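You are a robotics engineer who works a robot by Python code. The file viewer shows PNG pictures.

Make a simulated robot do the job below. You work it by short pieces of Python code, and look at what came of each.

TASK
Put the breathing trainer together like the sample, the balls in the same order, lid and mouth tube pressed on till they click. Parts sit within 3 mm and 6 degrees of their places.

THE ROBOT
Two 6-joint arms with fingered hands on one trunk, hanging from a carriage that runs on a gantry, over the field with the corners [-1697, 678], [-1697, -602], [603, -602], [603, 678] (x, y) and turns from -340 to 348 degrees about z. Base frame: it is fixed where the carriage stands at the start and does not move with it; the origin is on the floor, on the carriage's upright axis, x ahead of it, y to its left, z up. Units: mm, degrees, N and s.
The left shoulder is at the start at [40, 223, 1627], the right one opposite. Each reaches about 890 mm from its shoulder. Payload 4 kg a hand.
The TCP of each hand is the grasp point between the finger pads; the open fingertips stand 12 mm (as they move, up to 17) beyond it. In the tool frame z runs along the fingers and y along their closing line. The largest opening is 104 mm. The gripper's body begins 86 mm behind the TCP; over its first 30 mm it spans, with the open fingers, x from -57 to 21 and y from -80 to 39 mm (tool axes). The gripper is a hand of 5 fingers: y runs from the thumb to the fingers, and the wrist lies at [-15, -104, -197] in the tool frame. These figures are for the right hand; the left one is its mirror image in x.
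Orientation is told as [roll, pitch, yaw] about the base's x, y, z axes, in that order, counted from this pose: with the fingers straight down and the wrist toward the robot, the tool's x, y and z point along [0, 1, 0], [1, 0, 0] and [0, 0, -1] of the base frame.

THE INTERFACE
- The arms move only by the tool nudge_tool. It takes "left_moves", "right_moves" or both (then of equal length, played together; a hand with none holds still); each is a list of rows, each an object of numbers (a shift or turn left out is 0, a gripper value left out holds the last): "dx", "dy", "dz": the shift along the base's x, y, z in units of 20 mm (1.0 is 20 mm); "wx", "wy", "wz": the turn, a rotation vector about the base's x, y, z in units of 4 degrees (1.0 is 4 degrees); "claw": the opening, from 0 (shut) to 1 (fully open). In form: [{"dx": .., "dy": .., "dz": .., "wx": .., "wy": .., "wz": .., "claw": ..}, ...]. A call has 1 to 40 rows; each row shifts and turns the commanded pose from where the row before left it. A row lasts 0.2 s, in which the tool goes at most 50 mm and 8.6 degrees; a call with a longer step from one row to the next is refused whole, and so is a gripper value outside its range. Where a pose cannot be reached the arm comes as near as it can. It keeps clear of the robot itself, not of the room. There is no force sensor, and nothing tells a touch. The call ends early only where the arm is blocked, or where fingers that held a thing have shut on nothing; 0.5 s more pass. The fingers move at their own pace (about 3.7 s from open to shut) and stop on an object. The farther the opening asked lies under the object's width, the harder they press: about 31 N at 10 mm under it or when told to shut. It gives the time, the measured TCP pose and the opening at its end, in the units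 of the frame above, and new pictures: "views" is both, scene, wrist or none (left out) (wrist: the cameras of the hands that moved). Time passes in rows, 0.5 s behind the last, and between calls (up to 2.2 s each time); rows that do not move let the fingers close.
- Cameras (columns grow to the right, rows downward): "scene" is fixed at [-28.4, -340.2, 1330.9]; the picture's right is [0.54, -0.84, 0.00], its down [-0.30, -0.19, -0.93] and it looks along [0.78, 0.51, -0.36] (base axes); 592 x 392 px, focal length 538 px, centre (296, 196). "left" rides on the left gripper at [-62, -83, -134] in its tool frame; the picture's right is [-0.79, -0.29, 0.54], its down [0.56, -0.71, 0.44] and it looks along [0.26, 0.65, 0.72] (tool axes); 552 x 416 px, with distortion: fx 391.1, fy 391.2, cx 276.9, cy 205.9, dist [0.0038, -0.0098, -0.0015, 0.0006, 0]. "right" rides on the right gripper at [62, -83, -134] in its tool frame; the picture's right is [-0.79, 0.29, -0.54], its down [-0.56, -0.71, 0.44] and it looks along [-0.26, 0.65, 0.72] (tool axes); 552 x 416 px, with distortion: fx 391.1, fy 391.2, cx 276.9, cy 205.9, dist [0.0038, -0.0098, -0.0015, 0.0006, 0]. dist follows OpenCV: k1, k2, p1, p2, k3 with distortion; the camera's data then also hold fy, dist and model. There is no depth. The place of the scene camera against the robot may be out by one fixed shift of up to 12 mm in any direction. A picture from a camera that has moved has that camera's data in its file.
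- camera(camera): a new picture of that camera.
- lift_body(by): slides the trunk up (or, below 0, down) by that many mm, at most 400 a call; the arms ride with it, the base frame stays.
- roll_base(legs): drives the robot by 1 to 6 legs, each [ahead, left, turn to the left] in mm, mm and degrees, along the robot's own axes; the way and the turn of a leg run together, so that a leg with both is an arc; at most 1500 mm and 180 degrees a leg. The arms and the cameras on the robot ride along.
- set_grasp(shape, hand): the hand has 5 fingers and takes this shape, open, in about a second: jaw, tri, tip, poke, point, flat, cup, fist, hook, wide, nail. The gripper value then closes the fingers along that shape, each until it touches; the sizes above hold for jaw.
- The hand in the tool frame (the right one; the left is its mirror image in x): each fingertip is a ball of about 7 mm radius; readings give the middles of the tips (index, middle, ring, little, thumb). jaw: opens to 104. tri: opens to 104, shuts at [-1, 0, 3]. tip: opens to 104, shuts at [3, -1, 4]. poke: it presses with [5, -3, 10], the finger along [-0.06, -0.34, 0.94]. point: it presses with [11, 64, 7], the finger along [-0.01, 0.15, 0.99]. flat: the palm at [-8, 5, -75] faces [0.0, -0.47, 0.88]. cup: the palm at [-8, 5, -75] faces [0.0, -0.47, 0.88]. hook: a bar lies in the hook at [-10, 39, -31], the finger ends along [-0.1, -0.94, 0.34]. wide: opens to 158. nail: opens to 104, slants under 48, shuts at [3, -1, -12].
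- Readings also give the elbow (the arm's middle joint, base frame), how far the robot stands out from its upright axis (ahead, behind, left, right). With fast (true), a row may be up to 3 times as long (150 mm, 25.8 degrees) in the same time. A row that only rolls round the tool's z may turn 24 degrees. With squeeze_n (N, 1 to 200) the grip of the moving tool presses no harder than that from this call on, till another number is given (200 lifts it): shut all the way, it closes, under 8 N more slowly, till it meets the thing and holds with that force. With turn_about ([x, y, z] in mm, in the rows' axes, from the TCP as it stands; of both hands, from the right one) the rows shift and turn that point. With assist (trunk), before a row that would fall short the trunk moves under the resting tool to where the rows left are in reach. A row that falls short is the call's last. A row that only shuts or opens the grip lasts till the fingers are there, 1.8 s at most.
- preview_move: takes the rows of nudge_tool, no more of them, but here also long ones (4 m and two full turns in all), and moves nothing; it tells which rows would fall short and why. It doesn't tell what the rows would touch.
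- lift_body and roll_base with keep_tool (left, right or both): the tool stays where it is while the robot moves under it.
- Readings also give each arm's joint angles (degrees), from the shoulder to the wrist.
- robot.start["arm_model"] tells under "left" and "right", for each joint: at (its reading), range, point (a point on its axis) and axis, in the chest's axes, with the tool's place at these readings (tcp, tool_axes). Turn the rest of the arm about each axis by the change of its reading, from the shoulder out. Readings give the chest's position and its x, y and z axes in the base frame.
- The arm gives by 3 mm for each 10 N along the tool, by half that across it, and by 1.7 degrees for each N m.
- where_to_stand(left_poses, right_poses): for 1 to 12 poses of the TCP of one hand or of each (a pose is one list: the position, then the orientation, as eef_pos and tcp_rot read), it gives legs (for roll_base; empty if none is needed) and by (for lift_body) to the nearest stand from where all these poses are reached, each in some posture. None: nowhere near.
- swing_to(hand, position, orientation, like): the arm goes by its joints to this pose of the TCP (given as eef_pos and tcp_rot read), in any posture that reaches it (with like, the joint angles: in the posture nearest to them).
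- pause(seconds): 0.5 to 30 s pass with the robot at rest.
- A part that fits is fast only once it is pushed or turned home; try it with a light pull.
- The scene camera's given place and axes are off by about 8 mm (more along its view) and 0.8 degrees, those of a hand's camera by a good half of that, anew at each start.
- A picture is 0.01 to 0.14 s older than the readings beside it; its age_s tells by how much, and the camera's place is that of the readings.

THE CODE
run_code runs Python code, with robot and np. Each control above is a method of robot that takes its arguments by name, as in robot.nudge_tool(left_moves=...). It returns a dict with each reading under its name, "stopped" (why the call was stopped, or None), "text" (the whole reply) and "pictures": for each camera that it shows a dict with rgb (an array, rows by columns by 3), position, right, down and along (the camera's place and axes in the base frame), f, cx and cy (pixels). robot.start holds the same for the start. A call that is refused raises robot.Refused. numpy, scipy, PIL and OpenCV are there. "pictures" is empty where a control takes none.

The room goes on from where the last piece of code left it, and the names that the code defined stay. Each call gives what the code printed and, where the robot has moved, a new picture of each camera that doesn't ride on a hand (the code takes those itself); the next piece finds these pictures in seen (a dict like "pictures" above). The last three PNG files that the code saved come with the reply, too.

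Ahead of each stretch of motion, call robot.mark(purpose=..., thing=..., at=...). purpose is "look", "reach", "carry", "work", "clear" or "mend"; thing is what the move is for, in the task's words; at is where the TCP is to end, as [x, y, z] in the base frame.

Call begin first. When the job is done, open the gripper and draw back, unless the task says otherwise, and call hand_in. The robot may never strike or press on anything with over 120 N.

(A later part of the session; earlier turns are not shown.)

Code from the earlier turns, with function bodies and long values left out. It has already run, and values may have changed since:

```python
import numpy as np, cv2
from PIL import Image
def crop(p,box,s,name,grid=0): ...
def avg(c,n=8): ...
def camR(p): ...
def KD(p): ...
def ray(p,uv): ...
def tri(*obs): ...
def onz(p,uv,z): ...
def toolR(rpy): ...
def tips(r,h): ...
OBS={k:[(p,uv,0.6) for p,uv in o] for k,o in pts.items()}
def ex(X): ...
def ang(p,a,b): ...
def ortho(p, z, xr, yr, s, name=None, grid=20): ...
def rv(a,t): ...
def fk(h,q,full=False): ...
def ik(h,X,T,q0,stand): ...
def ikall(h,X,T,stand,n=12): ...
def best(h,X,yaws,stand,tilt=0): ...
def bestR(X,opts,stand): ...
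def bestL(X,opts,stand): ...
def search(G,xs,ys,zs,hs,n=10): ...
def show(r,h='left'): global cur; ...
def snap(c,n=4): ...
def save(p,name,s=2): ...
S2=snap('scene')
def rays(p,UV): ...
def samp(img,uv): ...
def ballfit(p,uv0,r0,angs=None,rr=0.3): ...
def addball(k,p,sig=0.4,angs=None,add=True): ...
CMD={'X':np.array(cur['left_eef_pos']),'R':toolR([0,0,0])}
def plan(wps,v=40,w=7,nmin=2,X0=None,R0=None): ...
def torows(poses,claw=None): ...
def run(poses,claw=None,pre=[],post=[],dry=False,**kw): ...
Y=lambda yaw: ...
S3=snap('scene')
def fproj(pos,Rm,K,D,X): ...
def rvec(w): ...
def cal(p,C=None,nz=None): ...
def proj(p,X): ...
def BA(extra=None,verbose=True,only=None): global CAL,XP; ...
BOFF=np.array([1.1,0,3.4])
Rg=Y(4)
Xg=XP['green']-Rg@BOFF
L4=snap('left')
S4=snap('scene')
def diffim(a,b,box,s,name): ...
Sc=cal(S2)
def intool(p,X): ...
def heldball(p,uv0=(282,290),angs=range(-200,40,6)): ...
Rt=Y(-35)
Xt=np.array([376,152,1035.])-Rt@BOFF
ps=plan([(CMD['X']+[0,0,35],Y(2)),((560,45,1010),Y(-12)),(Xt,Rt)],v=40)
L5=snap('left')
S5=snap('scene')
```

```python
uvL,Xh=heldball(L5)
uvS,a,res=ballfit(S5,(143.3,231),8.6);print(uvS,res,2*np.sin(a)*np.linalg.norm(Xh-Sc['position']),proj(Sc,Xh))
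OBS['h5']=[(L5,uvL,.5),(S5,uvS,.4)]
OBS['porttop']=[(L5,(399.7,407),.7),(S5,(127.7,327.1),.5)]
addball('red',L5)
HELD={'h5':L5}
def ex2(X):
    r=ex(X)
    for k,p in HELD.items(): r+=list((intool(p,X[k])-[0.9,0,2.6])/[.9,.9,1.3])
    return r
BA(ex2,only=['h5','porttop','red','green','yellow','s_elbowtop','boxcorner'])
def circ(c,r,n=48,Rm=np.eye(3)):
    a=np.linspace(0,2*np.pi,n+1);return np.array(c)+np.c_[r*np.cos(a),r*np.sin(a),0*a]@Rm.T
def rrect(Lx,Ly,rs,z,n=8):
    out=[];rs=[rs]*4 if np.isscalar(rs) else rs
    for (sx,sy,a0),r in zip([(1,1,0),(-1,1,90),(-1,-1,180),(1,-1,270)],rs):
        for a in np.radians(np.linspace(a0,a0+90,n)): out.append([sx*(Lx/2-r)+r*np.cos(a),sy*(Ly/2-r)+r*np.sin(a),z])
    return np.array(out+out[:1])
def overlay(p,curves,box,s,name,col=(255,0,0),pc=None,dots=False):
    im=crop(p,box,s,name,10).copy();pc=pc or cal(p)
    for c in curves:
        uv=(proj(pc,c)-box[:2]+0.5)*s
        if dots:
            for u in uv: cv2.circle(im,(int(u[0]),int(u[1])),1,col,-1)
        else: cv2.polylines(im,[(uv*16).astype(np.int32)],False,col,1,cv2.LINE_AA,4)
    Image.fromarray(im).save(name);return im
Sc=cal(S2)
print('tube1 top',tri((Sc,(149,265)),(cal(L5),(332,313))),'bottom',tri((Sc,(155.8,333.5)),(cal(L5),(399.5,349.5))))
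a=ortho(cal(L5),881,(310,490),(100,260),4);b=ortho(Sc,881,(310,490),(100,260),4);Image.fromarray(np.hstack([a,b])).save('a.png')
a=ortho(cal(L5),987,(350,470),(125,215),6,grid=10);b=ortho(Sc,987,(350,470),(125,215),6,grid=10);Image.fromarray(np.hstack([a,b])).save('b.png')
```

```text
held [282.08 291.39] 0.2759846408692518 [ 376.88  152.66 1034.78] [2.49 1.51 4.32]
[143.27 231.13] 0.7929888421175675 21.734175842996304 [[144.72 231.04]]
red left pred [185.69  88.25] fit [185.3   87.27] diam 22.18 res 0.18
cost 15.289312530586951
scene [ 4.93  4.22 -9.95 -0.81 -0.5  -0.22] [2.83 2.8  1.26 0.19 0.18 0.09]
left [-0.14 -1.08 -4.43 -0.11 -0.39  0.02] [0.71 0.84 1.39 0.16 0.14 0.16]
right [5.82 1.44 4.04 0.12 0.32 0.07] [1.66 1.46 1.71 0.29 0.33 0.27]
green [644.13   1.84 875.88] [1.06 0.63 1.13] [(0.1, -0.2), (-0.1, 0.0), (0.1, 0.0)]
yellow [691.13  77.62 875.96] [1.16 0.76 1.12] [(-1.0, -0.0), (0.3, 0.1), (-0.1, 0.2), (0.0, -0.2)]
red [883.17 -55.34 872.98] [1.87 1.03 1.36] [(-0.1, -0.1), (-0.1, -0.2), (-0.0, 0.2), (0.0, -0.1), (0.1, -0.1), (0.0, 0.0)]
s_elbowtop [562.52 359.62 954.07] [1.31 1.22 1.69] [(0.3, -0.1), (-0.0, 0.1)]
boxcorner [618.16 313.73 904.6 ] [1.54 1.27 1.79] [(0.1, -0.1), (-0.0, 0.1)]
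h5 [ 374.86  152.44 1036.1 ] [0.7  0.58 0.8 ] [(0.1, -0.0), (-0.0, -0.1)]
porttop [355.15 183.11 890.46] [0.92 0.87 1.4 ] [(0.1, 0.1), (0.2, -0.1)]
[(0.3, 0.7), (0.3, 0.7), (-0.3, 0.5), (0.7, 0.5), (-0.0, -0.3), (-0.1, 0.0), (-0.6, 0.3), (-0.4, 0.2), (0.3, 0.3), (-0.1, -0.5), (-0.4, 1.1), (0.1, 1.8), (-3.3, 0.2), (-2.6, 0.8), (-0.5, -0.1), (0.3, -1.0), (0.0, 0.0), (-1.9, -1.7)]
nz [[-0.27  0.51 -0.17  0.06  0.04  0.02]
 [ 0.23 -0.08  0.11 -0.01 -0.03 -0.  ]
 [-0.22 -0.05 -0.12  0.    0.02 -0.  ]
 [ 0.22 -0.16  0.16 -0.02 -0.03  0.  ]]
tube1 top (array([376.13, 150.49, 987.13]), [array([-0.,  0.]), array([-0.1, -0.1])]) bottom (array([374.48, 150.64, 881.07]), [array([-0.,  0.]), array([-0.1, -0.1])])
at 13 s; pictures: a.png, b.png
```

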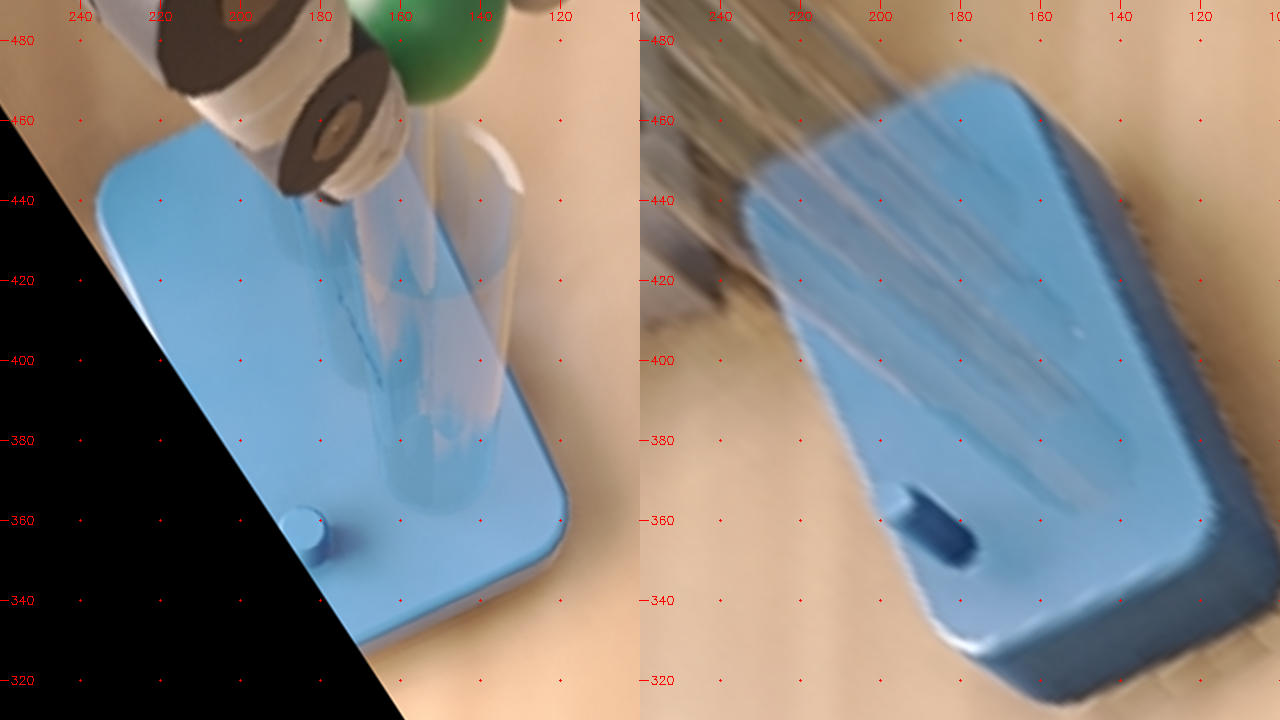

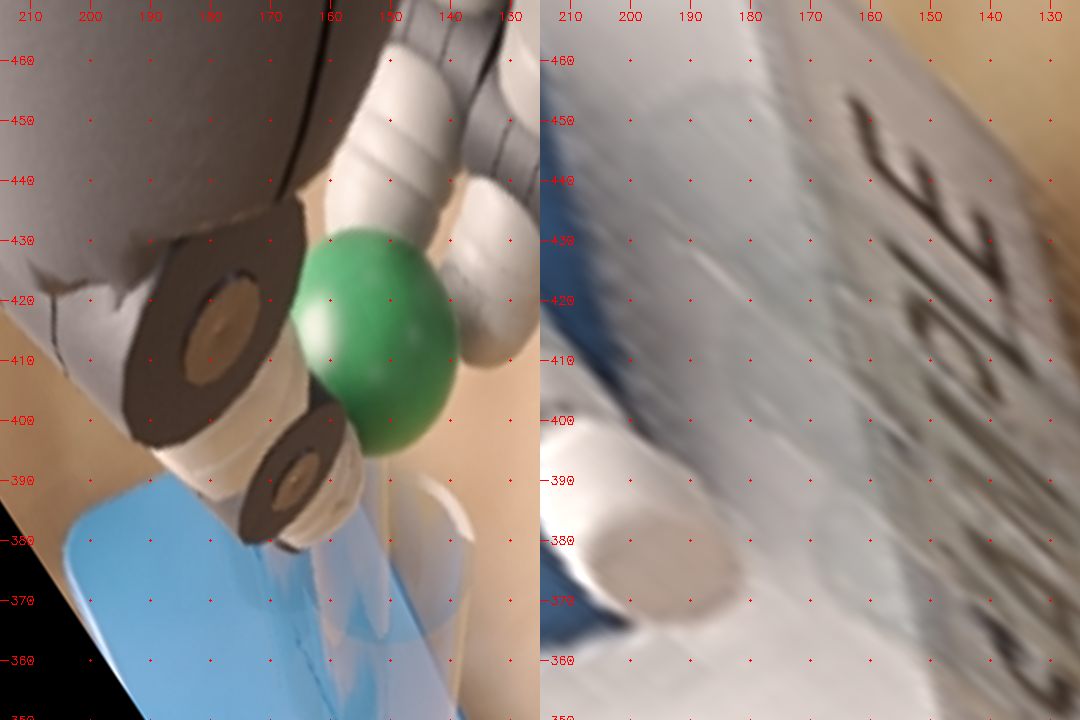

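```python
Xt=CMD['X']+np.array([376,151,1001])-XP['h5']
run(plan([(Xt,CMD['R'])],v=14))
L6=snap('left');S6=snap('scene')
robot.mark(purpose='clear',thing='green ball',at=Xt.round().tolist())
run([],pre=[{'claw':0.33}])
L7=snap('left');S7=snap('scene')
Image.fromarray(np.hstack([crop(p,(100,200,220,370),5,'b.png',10) for p in (S6,S7)])).save('b.png');crop(L7,(240,220,480,416),4,'c.png',10);
```

```text
t 14.3 stopped None pos [376.3, 148.9, 1003.7] rot [-0.1, -0.2, -35.0] w 16.4 
 tips [[-7.5, 14.5, 5.2], [9.8, 15.4, 3.3], [27.6, -5.0, -65.4], [42.8, -6.6, -69.8], [0.5, -18.6, 3.0]] 
 q [-44.8, 37.9, 0.0, 117.5, 46.7, -34.1, -29.6] chest [149.3, -200.6, 1572.0] [147.4, -201.2, -0.1]
 cmd [ 376.51  149.66 1003.3 ] err [-0.21 -0.76  0.4 ] [-0.2  -0.11 -0.  ]
t 15.8 stopped None pos [376.2, 148.9, 1004.1] rot [-0.1, -0.2, -35.0] w 35.4 
 tips [[-8.3, 24.9, 4.2], [9.1, 24.0, 3.5], [26.8, -7.0, -55.6], [42.2, -10.7, -63.1], [0.8, -26.4, 3.7]] 
 q [-44.8, 37.9, 0.0, 117.5, 46.6, -34.1, -29.5] chest [149.3, -200.5, 1572.0] [147.4, -201.2, -0.1]
 cmd [ 376.51  149.66 1003.3 ] err [-0.31 -0.76  0.8 ] [-0.2  -0.11 -0.  ]
at 16 s; pictures: scene, b.png, c.png
```

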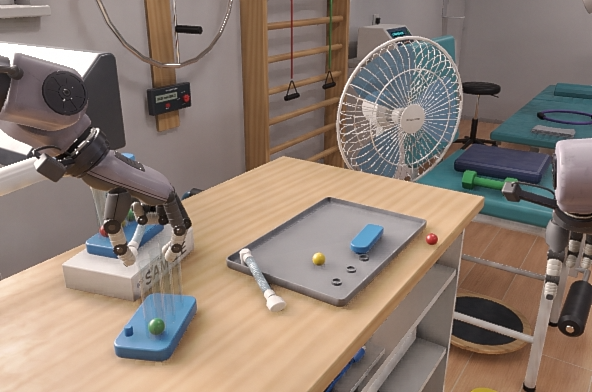

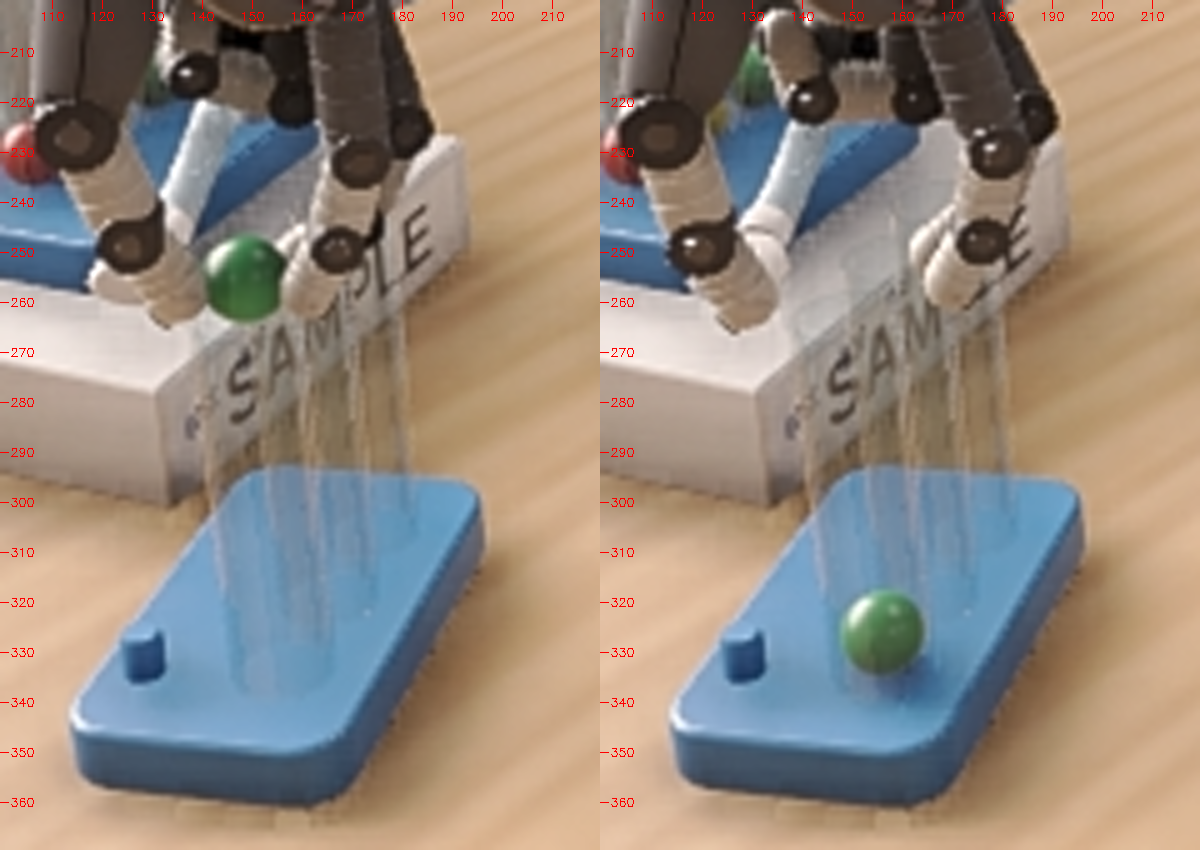

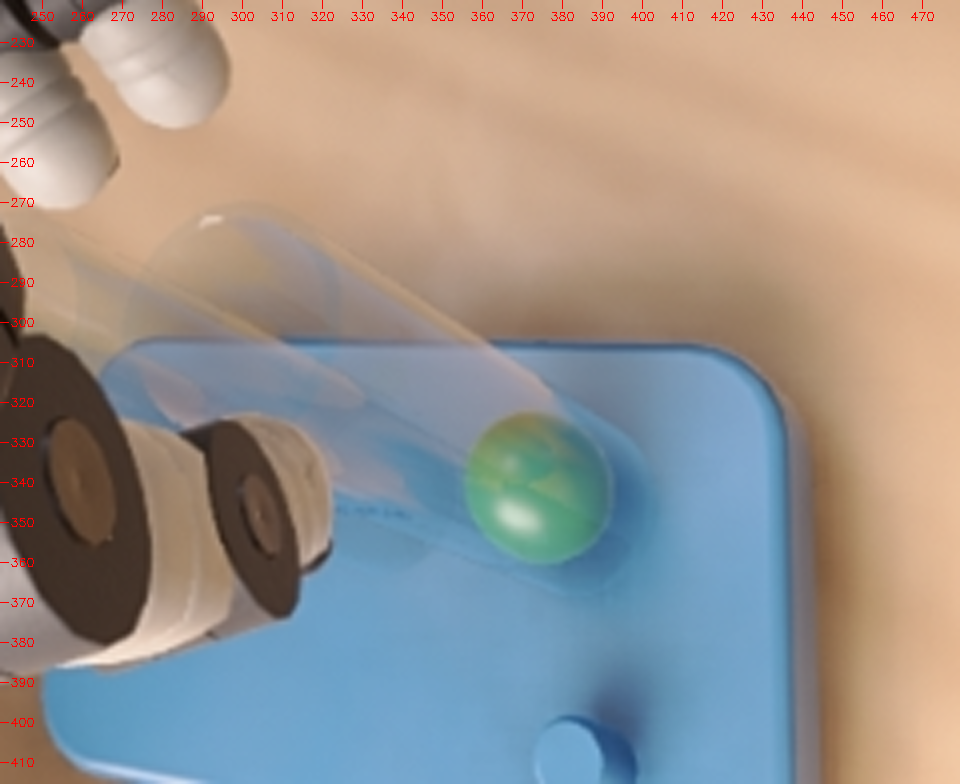

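```python
uvS,a,res=ballfit(S7,(156,326),8.3);uvL,a2,res2=ballfit(L7,(374,341.5),18.5);OBS['g_in']=[(S7,uvS,.4),(L7,uvL,.6)]
OBS['porttop'].append((L7,(381,408.3),1))
addball('red',L7)
uvL,Xh=heldball(L6);uvS,a,res=ballfit(S6,(148.3,255.3),8.6,list(range(-130,-45,6))+list(range(40,135,6)));OBS['h6']=[(L6,uvL,.5),(S6,uvS,.5)];HELD['h6']=L6
BA(ex2,only=['h5','h6','porttop','red','yellow','g_in'])
uv=addball('yellow',S7,add=False);Xy=onz(cal(S7),uv,XP['yellow'][2])-onz(cal(S7),(319.88,258.73),XP['yellow'][2])+XP['yellow'];print(Xy)
robot.mark(purpose='reach',thing='yellow ball',at=(Xy+[0,0,3]).round().tolist())
Rg=Y(-12);Xg=Xy-Rg@np.array([1.1,0,3.0])
ps=plan([(CMD['X']+[18,-6,16],Y(-34)),(Xg+[-20,4,60],Rg),(Xg+[0,0,22],Rg),(Xg,Rg)],v=35)
run(ps,dry=True)
run(ps,0.36)
L8=snap('left');S8=snap('scene');save(L8,'a.png');heldball(L8,angs=range(-200,80,6));
```

```text
red left pred [168.79  75.  ] fit [169.73  74.44] diam 21.93 res 0.15
held [281.16 291.8 ] 0.24418527590998745 [377.85 148.92 999.28] [0.91 1.24 4.42]
cost 17.504619191472756
scene [ 5.47  4.52 -9.92 -0.8  -0.54 -0.22] [2.59 2.62 1.18 0.18 0.17 0.09]
left [-0.29 -1.02 -4.53 -0.14 -0.42 -0.06] [0.64 0.78 1.28 0.15 0.12 0.15]
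right [5.87 1.57 4.05 0.18 0.3  0.05] [1.65 1.46 1.66 0.28 0.33 0.27]
yellow [691.2   77.79 875.88] [1.05 0.72 1.08] [(-0.9, 0.0), (0.3, 0.1), (-0.1, 0.2), (0.0, -0.2)]
red [883.63 -55.   872.86] [1.73 0.99 1.31] [(-0.1, -0.2), (-0.1, -0.3), (-0.0, 0.2), (0.0, -0.1), (0.2, -0.1), (0.1, 0.0), (-0.1, 0.1)]
h5 [ 374.87  152.32 1036.06] [0.64 0.55 0.75] [(0.1, 0.0), (0.0, -0.1)]
porttop [355.01 182.56 890.71] [0.83 0.77 1.34] [(0.2, -0.2), (0.3, -0.1), (-0.2, 0.9)]
g_in [376.44 150.53 891.48] [0.87 0.73 1.17] [(-0.2, 0.1), (-0.1, -0.2)]
h6 [ 376.65  149.31 1001.07] [0.66 0.57 0.79] [(-0.0, 0.0), (0.1, 0.0)]
[(0.3, 0.6), (0.3, 0.6), (-0.2, 0.5), (0.7, 0.5), (-0.1, -0.3), (-0.1, 0.0), (-0.5, 0.4), (-0.3, 0.2), (0.4, 0.3), (-0.1, -0.5), (-0.4, 1.3), (0.2, 2.0), (-2.7, -0.1), (-2.1, 0.4), (-0.5, -0.1), (0.3, -1.0), (0.5, -0.3), (-1.4, -2.1)]
nz [[-0.22 -0.36 -0.23 -0.02  0.03 -0.01]
 [ 0.1   0.43  0.15  0.02 -0.02  0.03]
 [ 0.22 -0.16  0.15 -0.02 -0.03 -0.  ]
 [ 0.02  0.14  0.02  0.   -0.    0.  ]]
yellow scene pred [320.16 258.86] fit [318.4 258.7] diam 22.45 res 0.15
[689.84  80.03 875.88]
13 every row is in reach
left fingertips at the last pose, as now bent (base frame): [[712.0, 66.0, 875.0], [715.0, 84.0, 876.0], [688.0, 106.0, 935.0], [689.0, 122.0, 942.0], [664.0, 85.0, 876.0]]
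t 18.9 stopped None pos [688.0, 79.4, 880.2] rot [-0.3, -0.1, -11.8] w 37.7 
 tips [[-8.3, 24.9, 4.2], [9.4, 25.6, 3.4], [26.8, -7.0, -55.6], [41.2, -10.4, -61.5], [1.6, -25.5, 3.1]] 
 q [20.7, 3.4, 0.0, 42.4, 22.5, -28.4, -28.5] chest [149.2, -200.5, 1572.0] [147.3, -201.2, -0.1]
 cmd [689.61  78.95 878.88] err [-1.61  0.45  1.32] [-0.31 -0.04  0.2 ]
held [284.46 290.74] 0.24157486308725692 [686.91  78.77 878.73] [-0.83 -0.94  1.48]
at 19 s; pictures: scene, a.png
```

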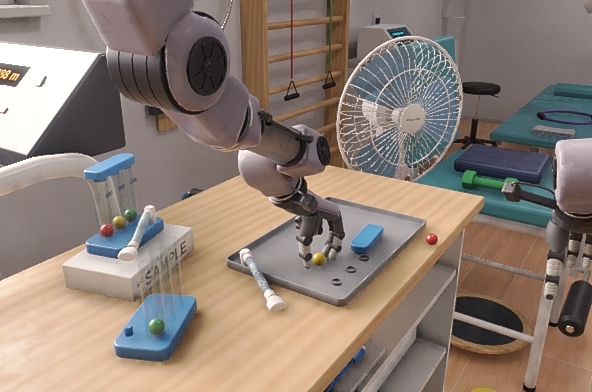

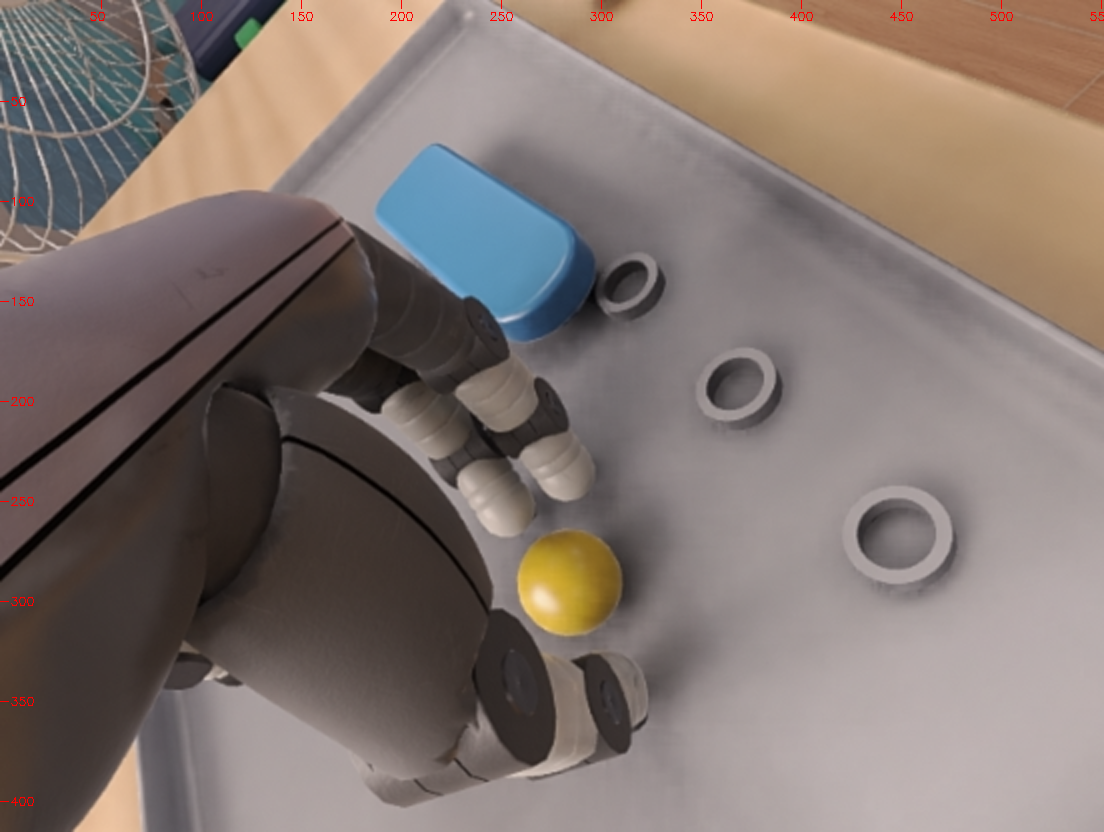

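```python
r=run([],pre=[{'claw':0.0}],squeeze_n=8)
L9=snap('left');uv,_=heldball(L9)
assert 13<r['left_width']<22 and np.linalg.norm(uv-[282,291])<6
robot.mark(purpose='carry',thing='yellow ball',at=[407,164,1004])
Rt=Y(-45);Xt=np.array([407.4,165.2,1002.])-Rt@np.array([1,0,3])
ps=plan([(CMD['X']+[-3,1,35],Y(-13)),(Xt+[90,-28,22],Y(-38)),(Xt+[8,-2,16],Rt),(Xt,Rt)],v=35)
run(ps,dry=True)
run(ps)
L10=snap('left');S10=snap('scene');crop(S10,(100,200,220,370),6,'b.png',10);crop(L10,(220,220,520,416),4,'c.png',10);heldball(L10);
```

```text
t 20.8 stopped None pos [688.5, 79.5, 879.5] rot [-0.2, -0.1, -11.8] w 15.9 
 tips [[-6.4, 14.1, 3.9], [10.2, 14.1, 4.0], [26.4, -6.8, -59.6], [42.8, -9.9, -65.7], [0.0, -17.8, 2.8]] 
 q [20.9, 3.4, 0.0, 42.1, 22.6, -28.2, -28.6] chest [149.3, -200.5, 1572.0] [147.4, -201.2, -0.1]
 cmd [689.61  78.95 878.88] err [-1.11  0.55  0.62] [-0.22 -0.06  0.2 ]
held [283.04 292.03] 0.16748273059232144 [685.99  78.7  879.48] [-1.3  -2.29  0.02]
13 every row is in reach
left fingertips at the last pose, as now bent (base frame): [[412.0, 150.0, 1002.0], [424.0, 162.0, 1002.0], [420.0, 188.0, 1066.0], [429.0, 201.0, 1072.0], [394.0, 177.0, 1003.0]]
t 23.9 stopped None pos [407.0, 164.5, 1005.4] rot [-0.1, 0.2, -45.1] w 14.9 
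 tips [[-6.8, 12.6, 4.1], [9.7, 13.9, 3.2], [27.4, -4.2, -66.4], [42.9, -8.9, -71.0], [-1.1, -17.7, 3.6]] 
 q [-37.5, 42.9, 0.0, 113.5, 60.9, -40.6, -43.7] chest [149.3, -200.4, 1572.1] [147.4, -201.2, -0.1]
 cmd [ 406.69  164.49 1005.  ] err [0.31 0.01 0.4 ] [ 0.07  0.21 -0.1 ]
held [283.56 291.69] 0.27120734548777103 [ 407.32  164.63 1002.45] [0.32 0.14 2.95]
at 24 s; pictures: scene, b.png, c.png
```

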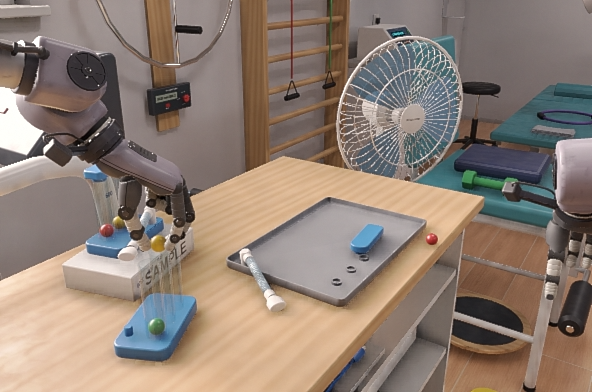

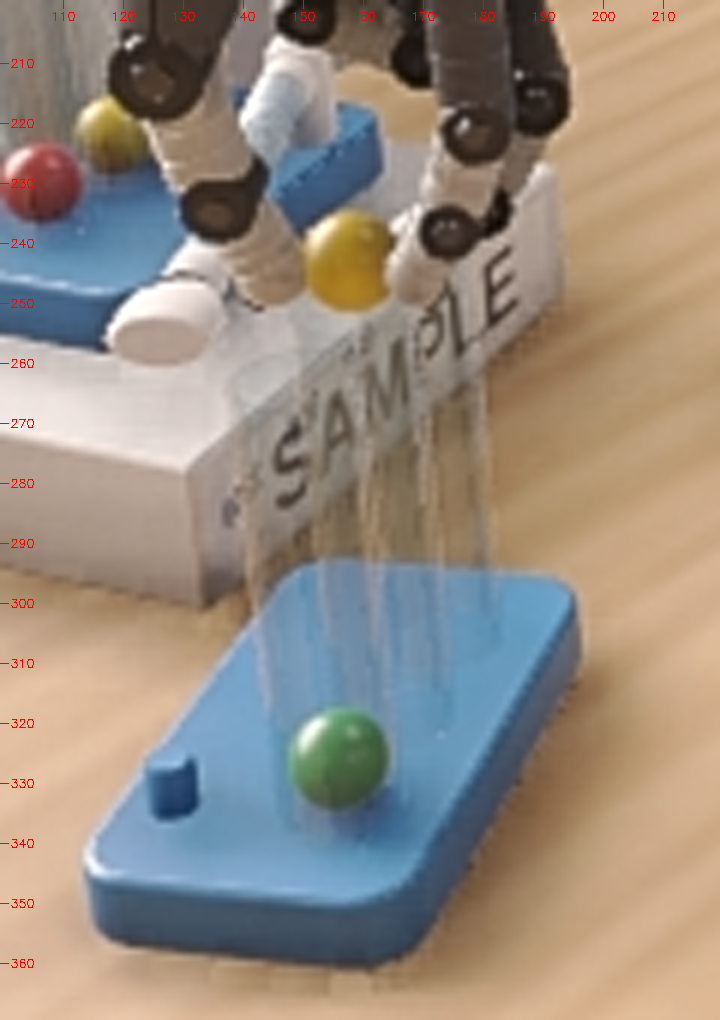

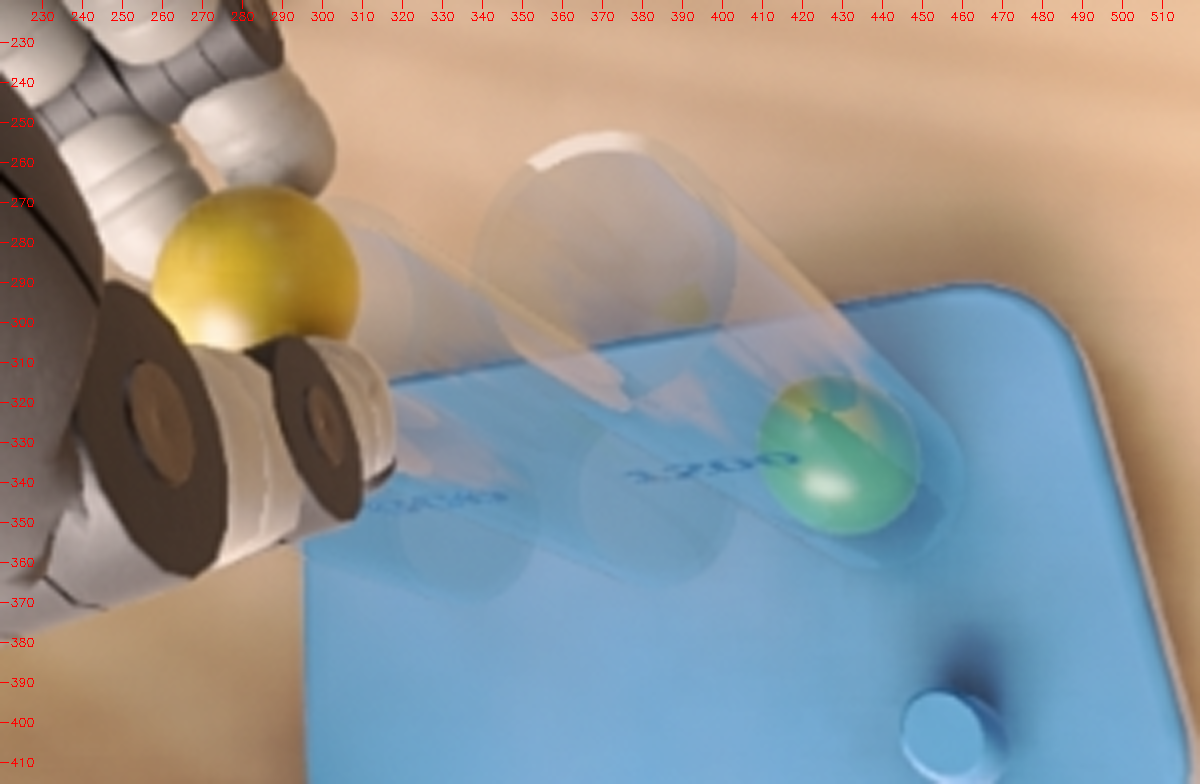

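```python
robot.mark(purpose='clear',thing='yellow ball',at=CMD['X'].round().tolist())
run([],pre=[{'claw':0.36}])
L11=snap('left',8);S11=snap('scene');crop(S11,(100,200,220,370),5,'b.png',10);crop(L11,(220,220,520,416),4,'c.png',10);
a=ortho(cal(L11),881,(310,490),(100,260),4);b=ortho(cal(L11),988,(345,465),(115,215),6,grid=10);Image.fromarray(np.hstack([a,b])).save('a.png')
```

```text
t 25.4 stopped None pos [407.0, 164.3, 1005.5] rot [-0.2, 0.3, -45.1] w 35.8 
 tips [[-8.5, 25.4, 4.2], [9.8, 25.9, 4.1], [25.3, -7.3, -55.7], [41.5, -9.5, -62.1], [0.3, -27.5, 3.1]] 
 q [-37.5, 42.9, 0.0, 113.5, 60.8, -40.7, -43.6] chest [149.3, -200.5, 1572.0] [147.4, -201.2, -0.1]
 cmd [ 406.69  164.49 1005.  ] err [ 0.31 -0.19  0.5 ] [ 0.07  0.35 -0.1 ]
at 25 s; pictures: scene, b.png, c.png, a.png
```

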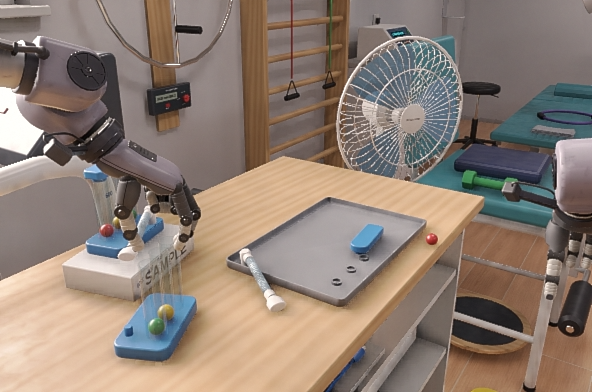

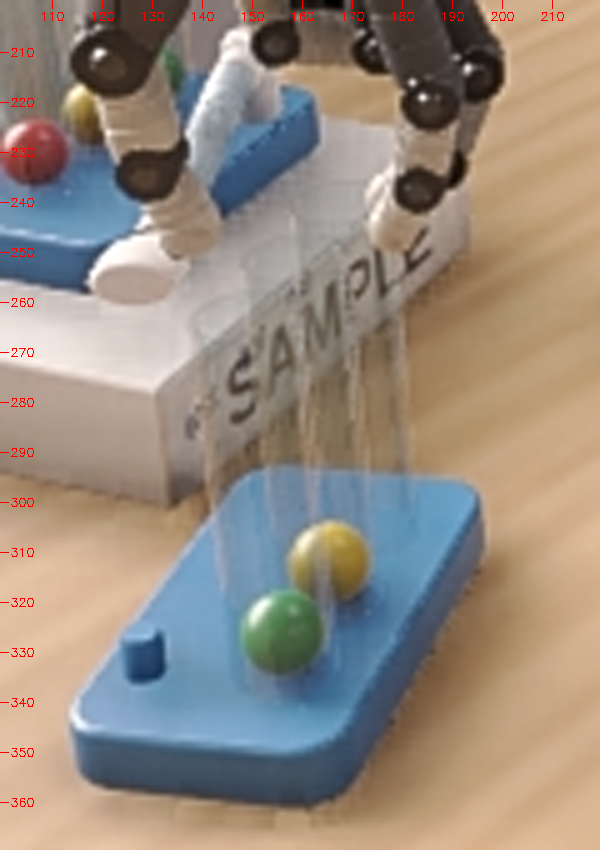

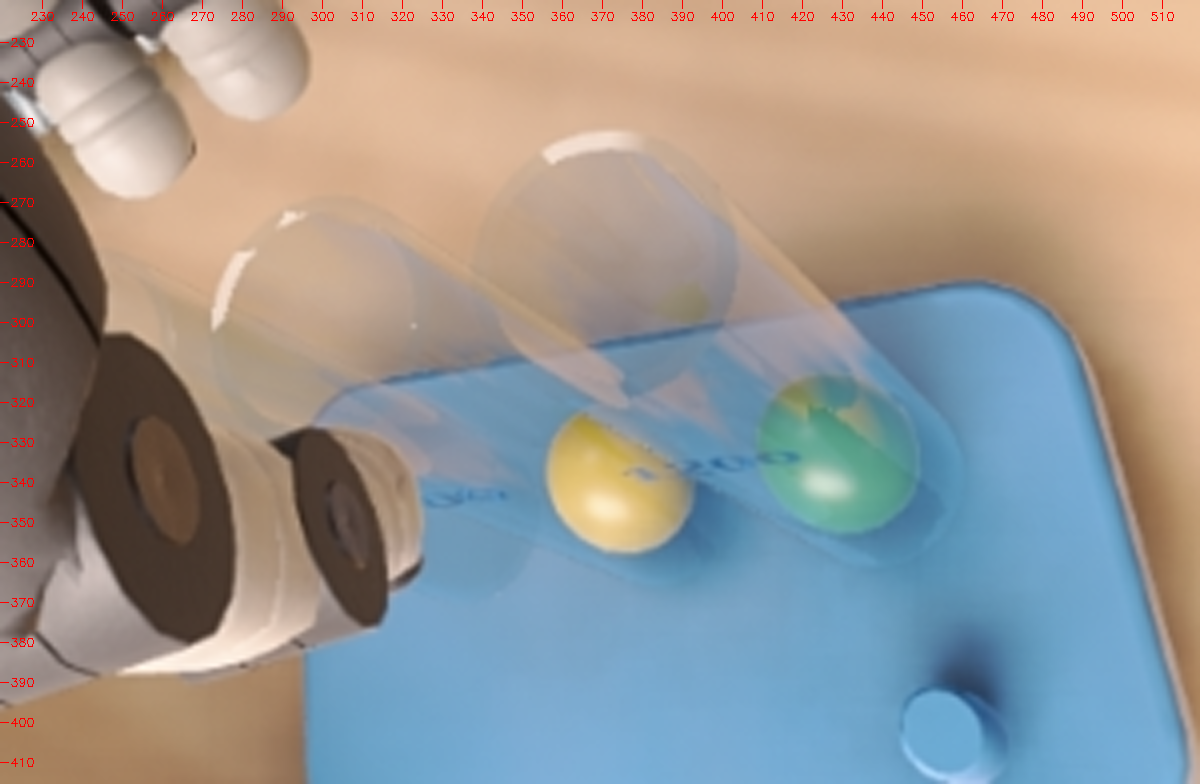

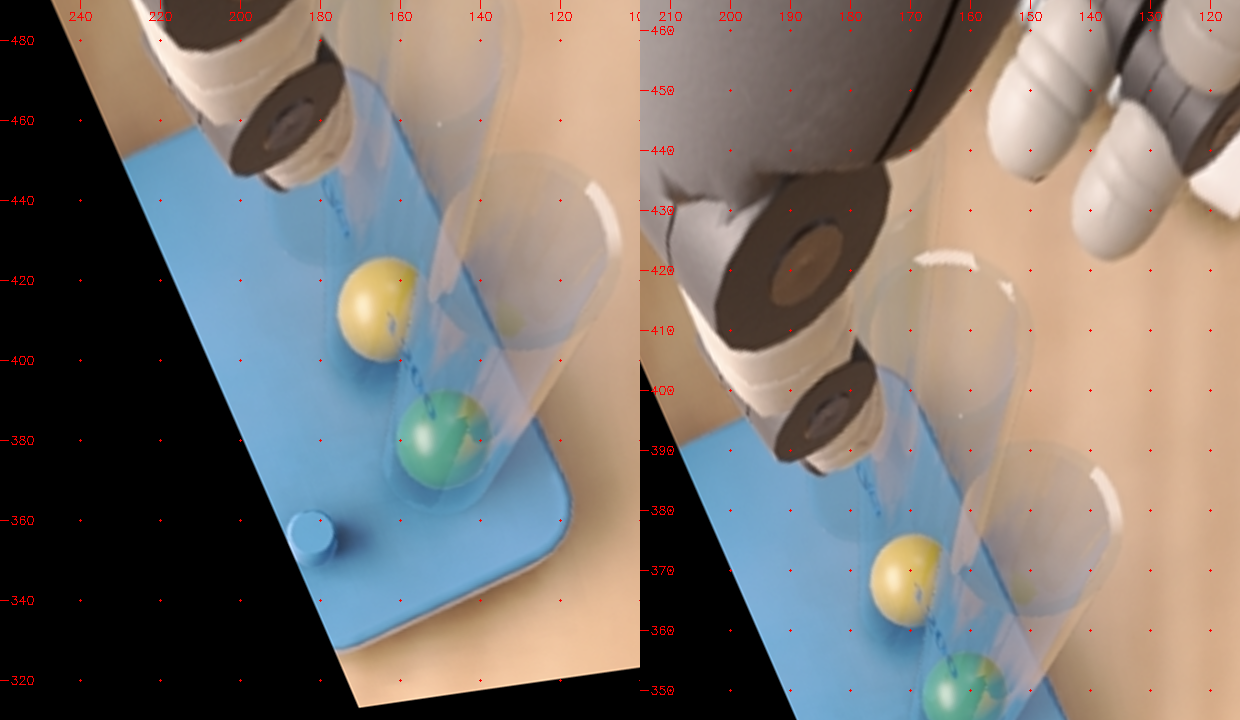

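```python
for sx,sy in [(350,-240),(370,-250),(400,-250)]:
    s=np.array([sx,sy,1572,0.]);print(s,bestL((883.6,-55,876),[(0,-10)],s),bestL((800,42,882),[(0,-87)],s))
robot.mark(purpose='reach',thing='red ball',at=[884,-56,876])
dB=np.array([230,-50,0.])
Rg=Y(-10);Xg=XP['red']-Rg@np.array([1.1,0,3.0])
ps=plan([(CMD['X']+[16,-8,15],Y(-43)),(Xg+[0,0,45]-dB,Rg)],v=38)
run(ps,dry=True)
run(ps,0.40)
def roll(d):
    c0=np.array(cur['chest position']);r=show(robot.roll_base(legs=[[float(d[0]),float(d[1]),0]]));CMD['X']=CMD['X']+np.array(r['chest position'])-c0
    print(' cmd',CMD['X'],'err',np.array(r['left_eef_pos'])-CMD['X'],r['chest axes']);return r
roll(dB)
L12=snap('left');S12=snap('scene');save(L12,'a.png');uv=addball('red',L12);addball('red',S12,add=False);print(onz(cal(L12),uv,XP['red'][2]))
```

```text
[ 350. -240. 1572.    0.] (np.float64(13.718500706530182), -10, array([ 18.7 ,  -6.49,   0.  ,  41.49,  -0.46, -23.72,  -9.59])) (-99, None, None)
[ 370. -250. 1572.    0.] (np.float64(16.588842100989247), -10, array([ 13.83,  -5.77,   0.  ,  49.19,   1.5 , -26.59, -11.59])) (np.float64(21.758885887851932), -87, array([  25.17,   12.25,    0.  ,   36.76,   50.93,  -73.27, -112.88]))
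[ 400. -250. 1572.    0.] (np.float64(16.864297246199957), -10, array([  7.61,  -6.14,   0.  ,  57.65,   1.3 , -28.86, -12.12])) (np.float64(36.16474625552515), -87, array([  15.73,   13.16,    0.  ,   51.39,   51.75,  -76.03, -107.99]))
11 every row is in reach
left fingertips at the last pose, as now bent (base frame): [[678.0, -18.0, 917.0], [681.0, -1.0, 918.0], [651.0, 21.0, 978.0], [651.0, 37.0, 984.0], [627.0, -1.0, 919.0]]
t 28.1 stopped None pos [653.5, -5.9, 923.1] rot [0.0, -0.1, -10.2] w 41.6 
 tips [[-8.4, 28.1, 4.6], [10.5, 28.3, 4.5], [25.3, -7.3, -55.7], [41.5, -9.5, -62.1], [-0.1, -28.8, 3.6]] 
 q [7.1, -6.7, 0.0, 67.7, 0.5, -38.4, -11.9] chest [149.2, -200.4, 1572.0] [147.3, -201.2, -0.1]
 cmd [653.44  -6.09 920.86] err [0.06 0.19 2.24] [-0.02 -0.1  -0.2 ]
t 30.1 stopped None pos [882.8, -55.0, 920.8] rot [0.0, -0.1, -10.1] w 41.6 
 tips [[-8.4, 28.1, 4.6], [10.5, 28.3, 4.5], [25.3, -7.3, -55.7], [41.5, -9.5, -62.1], [-0.1, -28.8, 3.6]] 
 q [7.1, -6.7, 0.0, 67.7, 0.5, -38.3, -11.9] chest [380.2, -249.3, 1571.6] [379.3, -248.1, 0.4]
 cmd [884.44 -54.99 920.46] err [-1.64 -0.01  0.34] [[1.0, 0.0031, 0.0001], [-0.0031, 1.0, -0.0001], [-0.0001, 0.0001, 1.0]]
red left pred [329.24 311.41] fit [331.61 311.86] diam 22.37 res 0.24
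red scene pred [431.37 238.48] fit [431.49 238.86] diam 21.77 res 0.16
[882.57 -55.94 872.86]
at 30 s; pictures: scene, a.png
```

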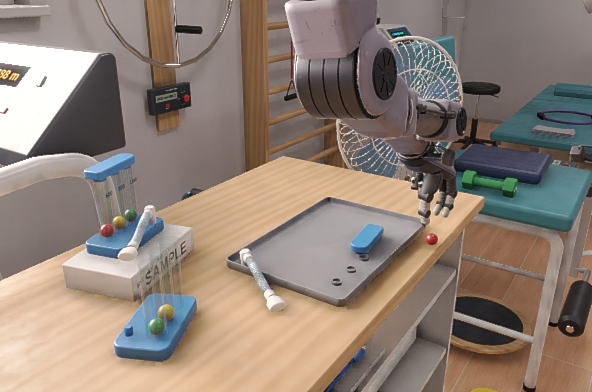

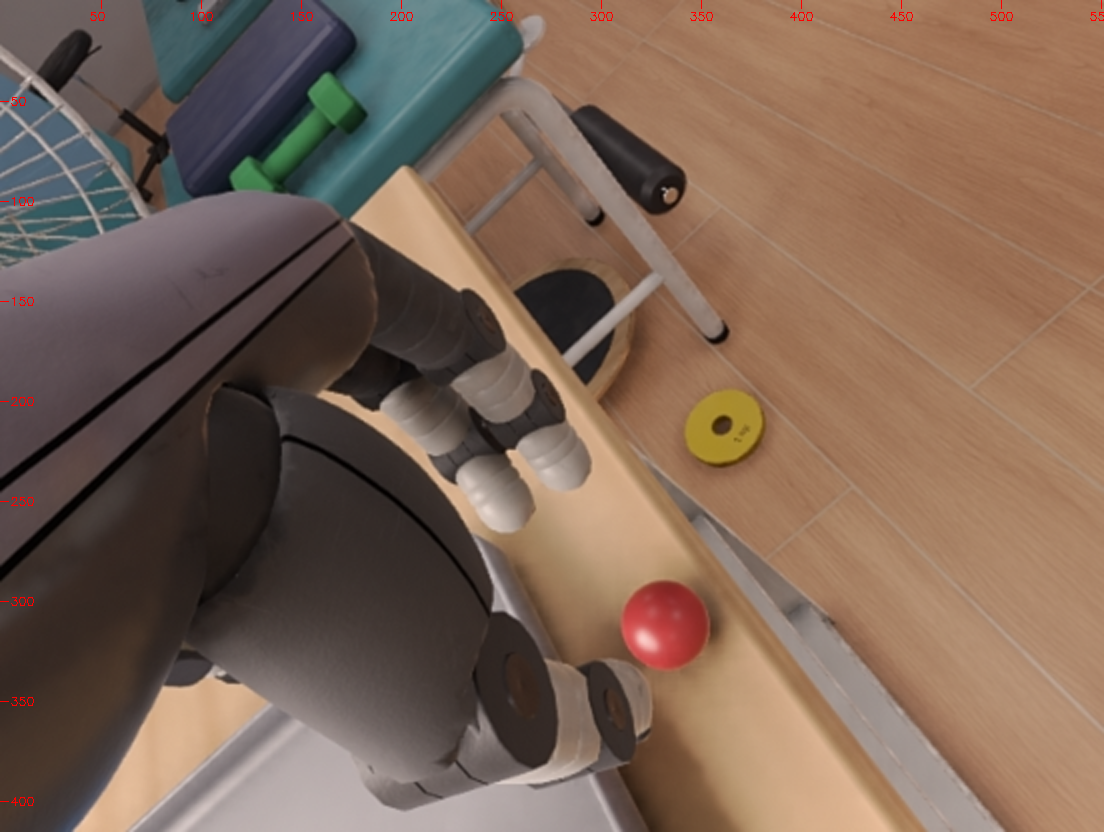

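```python
Xr=onz(cal(L12),uv,XP['red'][2]);Xg=Xr-Rg@np.array([1.0,0,3.2])
CMD['X']=np.array(cur['left_eef_pos'])
run(plan([(Xg+[0,0,20],Rg),(Xg,Rg)],v=14),0.35)
L13=snap('left');uv,X=heldball(L13,angs=range(-200,80,6));save(L13,'a.png')
print(intool(L13,onz(cal(L13),uv,XP['red'][2])))
assert np.linalg.norm(uv-[282.5,291])<5
r=run([],pre=[{'claw':0.0}],squeeze_n=8)
L14=snap('left');uv,X=heldball(L14);crop(L14,(200,200,400,400),3,'b.png');
```

```text
t 31.5 stopped None pos [883.0, -56.9, 877.1] rot [0.0, -0.1, -10.1] w 36.7 
 tips [[-8.0, 25.4, 4.0], [10.1, 25.0, 3.8], [25.3, -7.3, -55.7], [41.5, -9.5, -62.1], [-0.3, -25.5, 2.3]] 
 q [11.4, -6.1, 0.0, 52.9, 1.3, -27.8, -12.0] chest [380.7, -249.4, 1571.6] [379.2, -252.9, -0.1]
 cmd [882.39 -56.93 876.06] err [0.61 0.03 1.04] [-0.02 -0.1  -0.1 ]
held [284.23 290.2 ] 0.3948820218929988 [883.99 -54.54 869.34] [2.5  0.55 7.76]
[ 0.91 -1.56  4.24]
t 33.2 stopped None pos [883.0, -55.3, 876.4] rot [0.0, -0.1, -10.1] w 15.1 
 tips [[-5.7, 12.1, 4.5], [10.4, 14.0, 4.6], [26.0, -7.8, -60.1], [41.9, -8.5, -66.4], [-0.5, -18.2, 2.9]] 
 q [11.3, -6.1, 0.0, 53.2, 1.4, -27.9, -12.0] chest [380.7, -249.4, 1571.6] [379.2, -252.9, -0.1]
 cmd [882.39 -56.93 876.06] err [0.61 1.63 0.34] [-0.02 -0.1  -0.1 ]
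held [282.54 296.75] 0.23976292025130883 [879.09 -54.12 876.02] [ 0.48 -4.06  0.37]
at 33 s; pictures: scene, a.png, b.png
```

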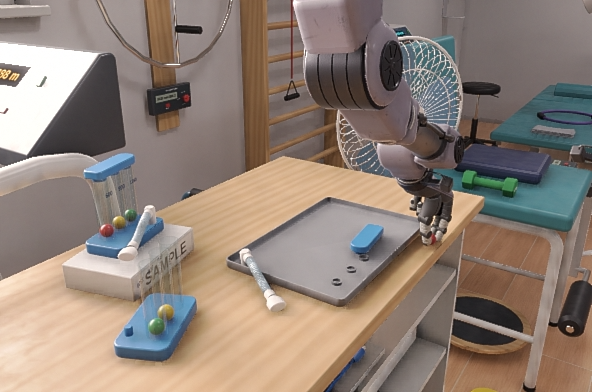

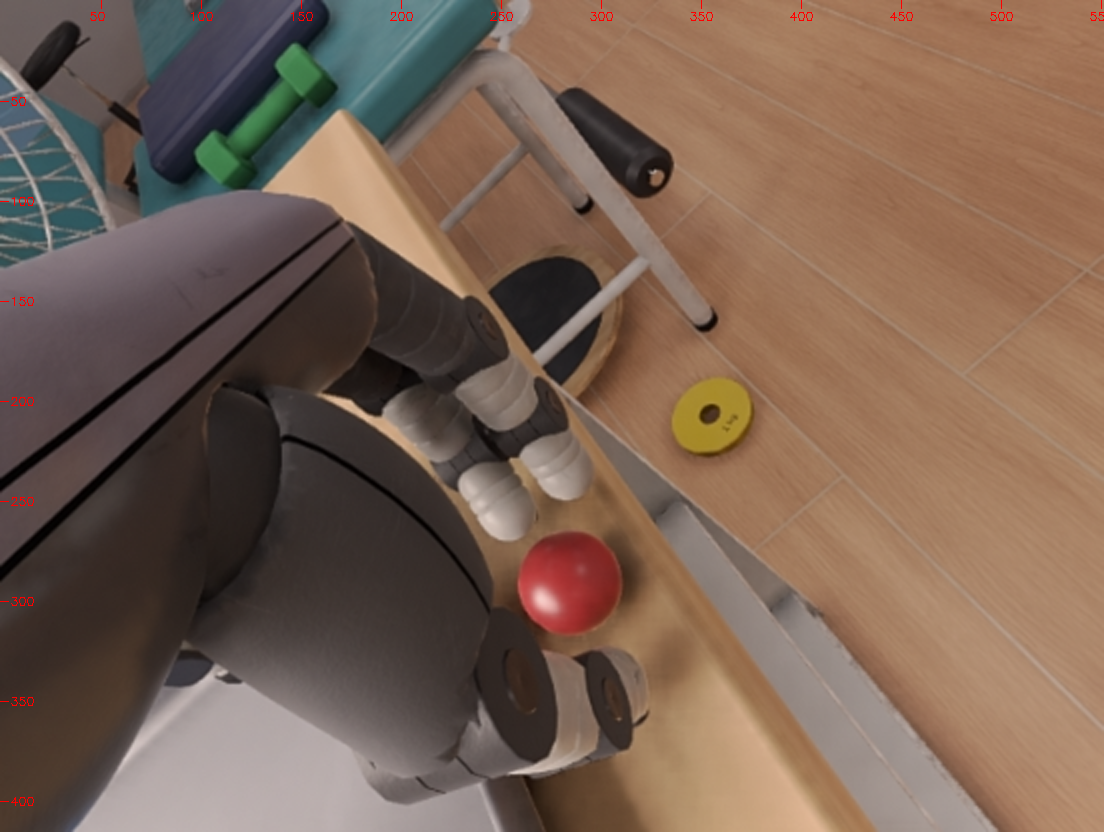

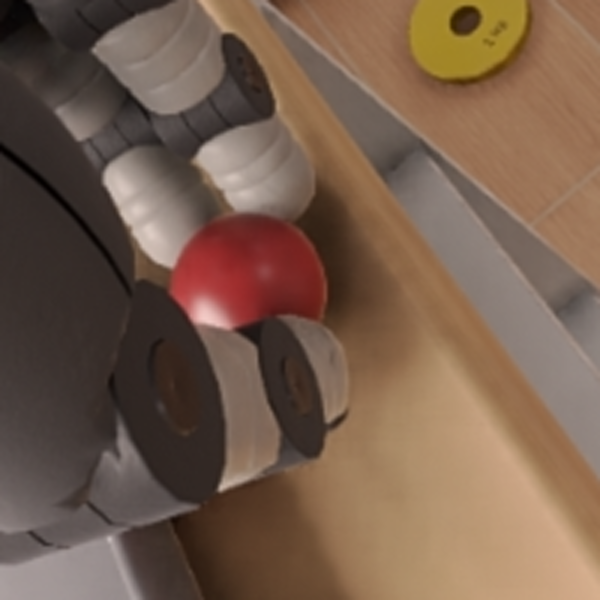

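```python
robot.mark(purpose='carry',thing='red ball',at=[439,178,1005])
Rt=Y(-55);Xt=np.array([438.8,179.4,1002.])-Rt@np.array([1.3,-1.8,3.5])
ps=plan([(CMD['X']+[-3,4,30],Y(-11)),(Xt+dB+[0,0,28],Rt)],v=35)
run(ps,dry=True)
run(ps)
L15=snap('left');S15=snap('scene');heldball(L15);save(L15,'a.png')
roll(-dB)
L16=snap('left');S16=snap('scene');heldball(L16);crop(S16,(100,180,220,370),5,'b.png',10);crop(L16,(220,200,552,416),3,'c.png',10);
```

```text
12 every row is in reach
left fingertips at the last pose, as now bent (base frame): [[671.0, 115.0, 1031.0], [685.0, 122.0, 1031.0], [686.0, 149.0, 1096.0], [698.0, 160.0, 1101.0], [658.0, 143.0, 1032.0]]
t 36.2 stopped None pos [670.7, 128.1, 1035.4] rot [0.1, -0.1, -54.8] w 15.3 
 tips [[-5.7, 12.1, 4.5], [9.9, 14.0, 3.2], [27.1, -4.5, -66.8], [43.3, -6.4, -71.0], [-0.5, -18.2, 2.9]] 
 q [-31.6, 50.2, 0.0, 112.8, 72.5, -47.0, -52.3] chest [380.7, -249.4, 1571.6] [379.3, -252.9, -0.1]
 cmd [ 668.77  127.18 1033.5 ] err [1.93 0.92 1.9 ] [-0.02 -0.14  0.2 ]
held [282.5  296.96] 0.16344819410778189 [ 671.47  131.22 1030.37] [ 2.42 -2.11  5.03]
t 38.2 stopped None pos [440.5, 177.1, 1035.3] rot [0.1, -0.1, -54.8] w 15.3 
 tips [[-5.7, 12.1, 4.5], [9.9, 14.0, 3.2], [27.1, -4.5, -66.8], [43.3, -6.4, -71.0], [-0.5, -18.2, 2.9]] 
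 q [-31.5, 50.1, 0.0, 112.7, 72.5, -47.1, -52.3] chest [151.6, -201.0, 1571.2] [151.4, -199.6, 0.1]
 cmd [ 439.67  175.58 1033.1 ] err [0.83 1.52 2.2 ] [[1.0, 0.0032, -0.0001], [-0.0032, 1.0, 0.0001], [0.0001, -0.0001, 1.0]]
held [282.52 297.  ] 0.15672751802237855 [ 441.6   180.59 1029.76] [ 2.9  -2.23  5.54]
at 38 s; pictures: scene, a.png, b.png, c.png
```

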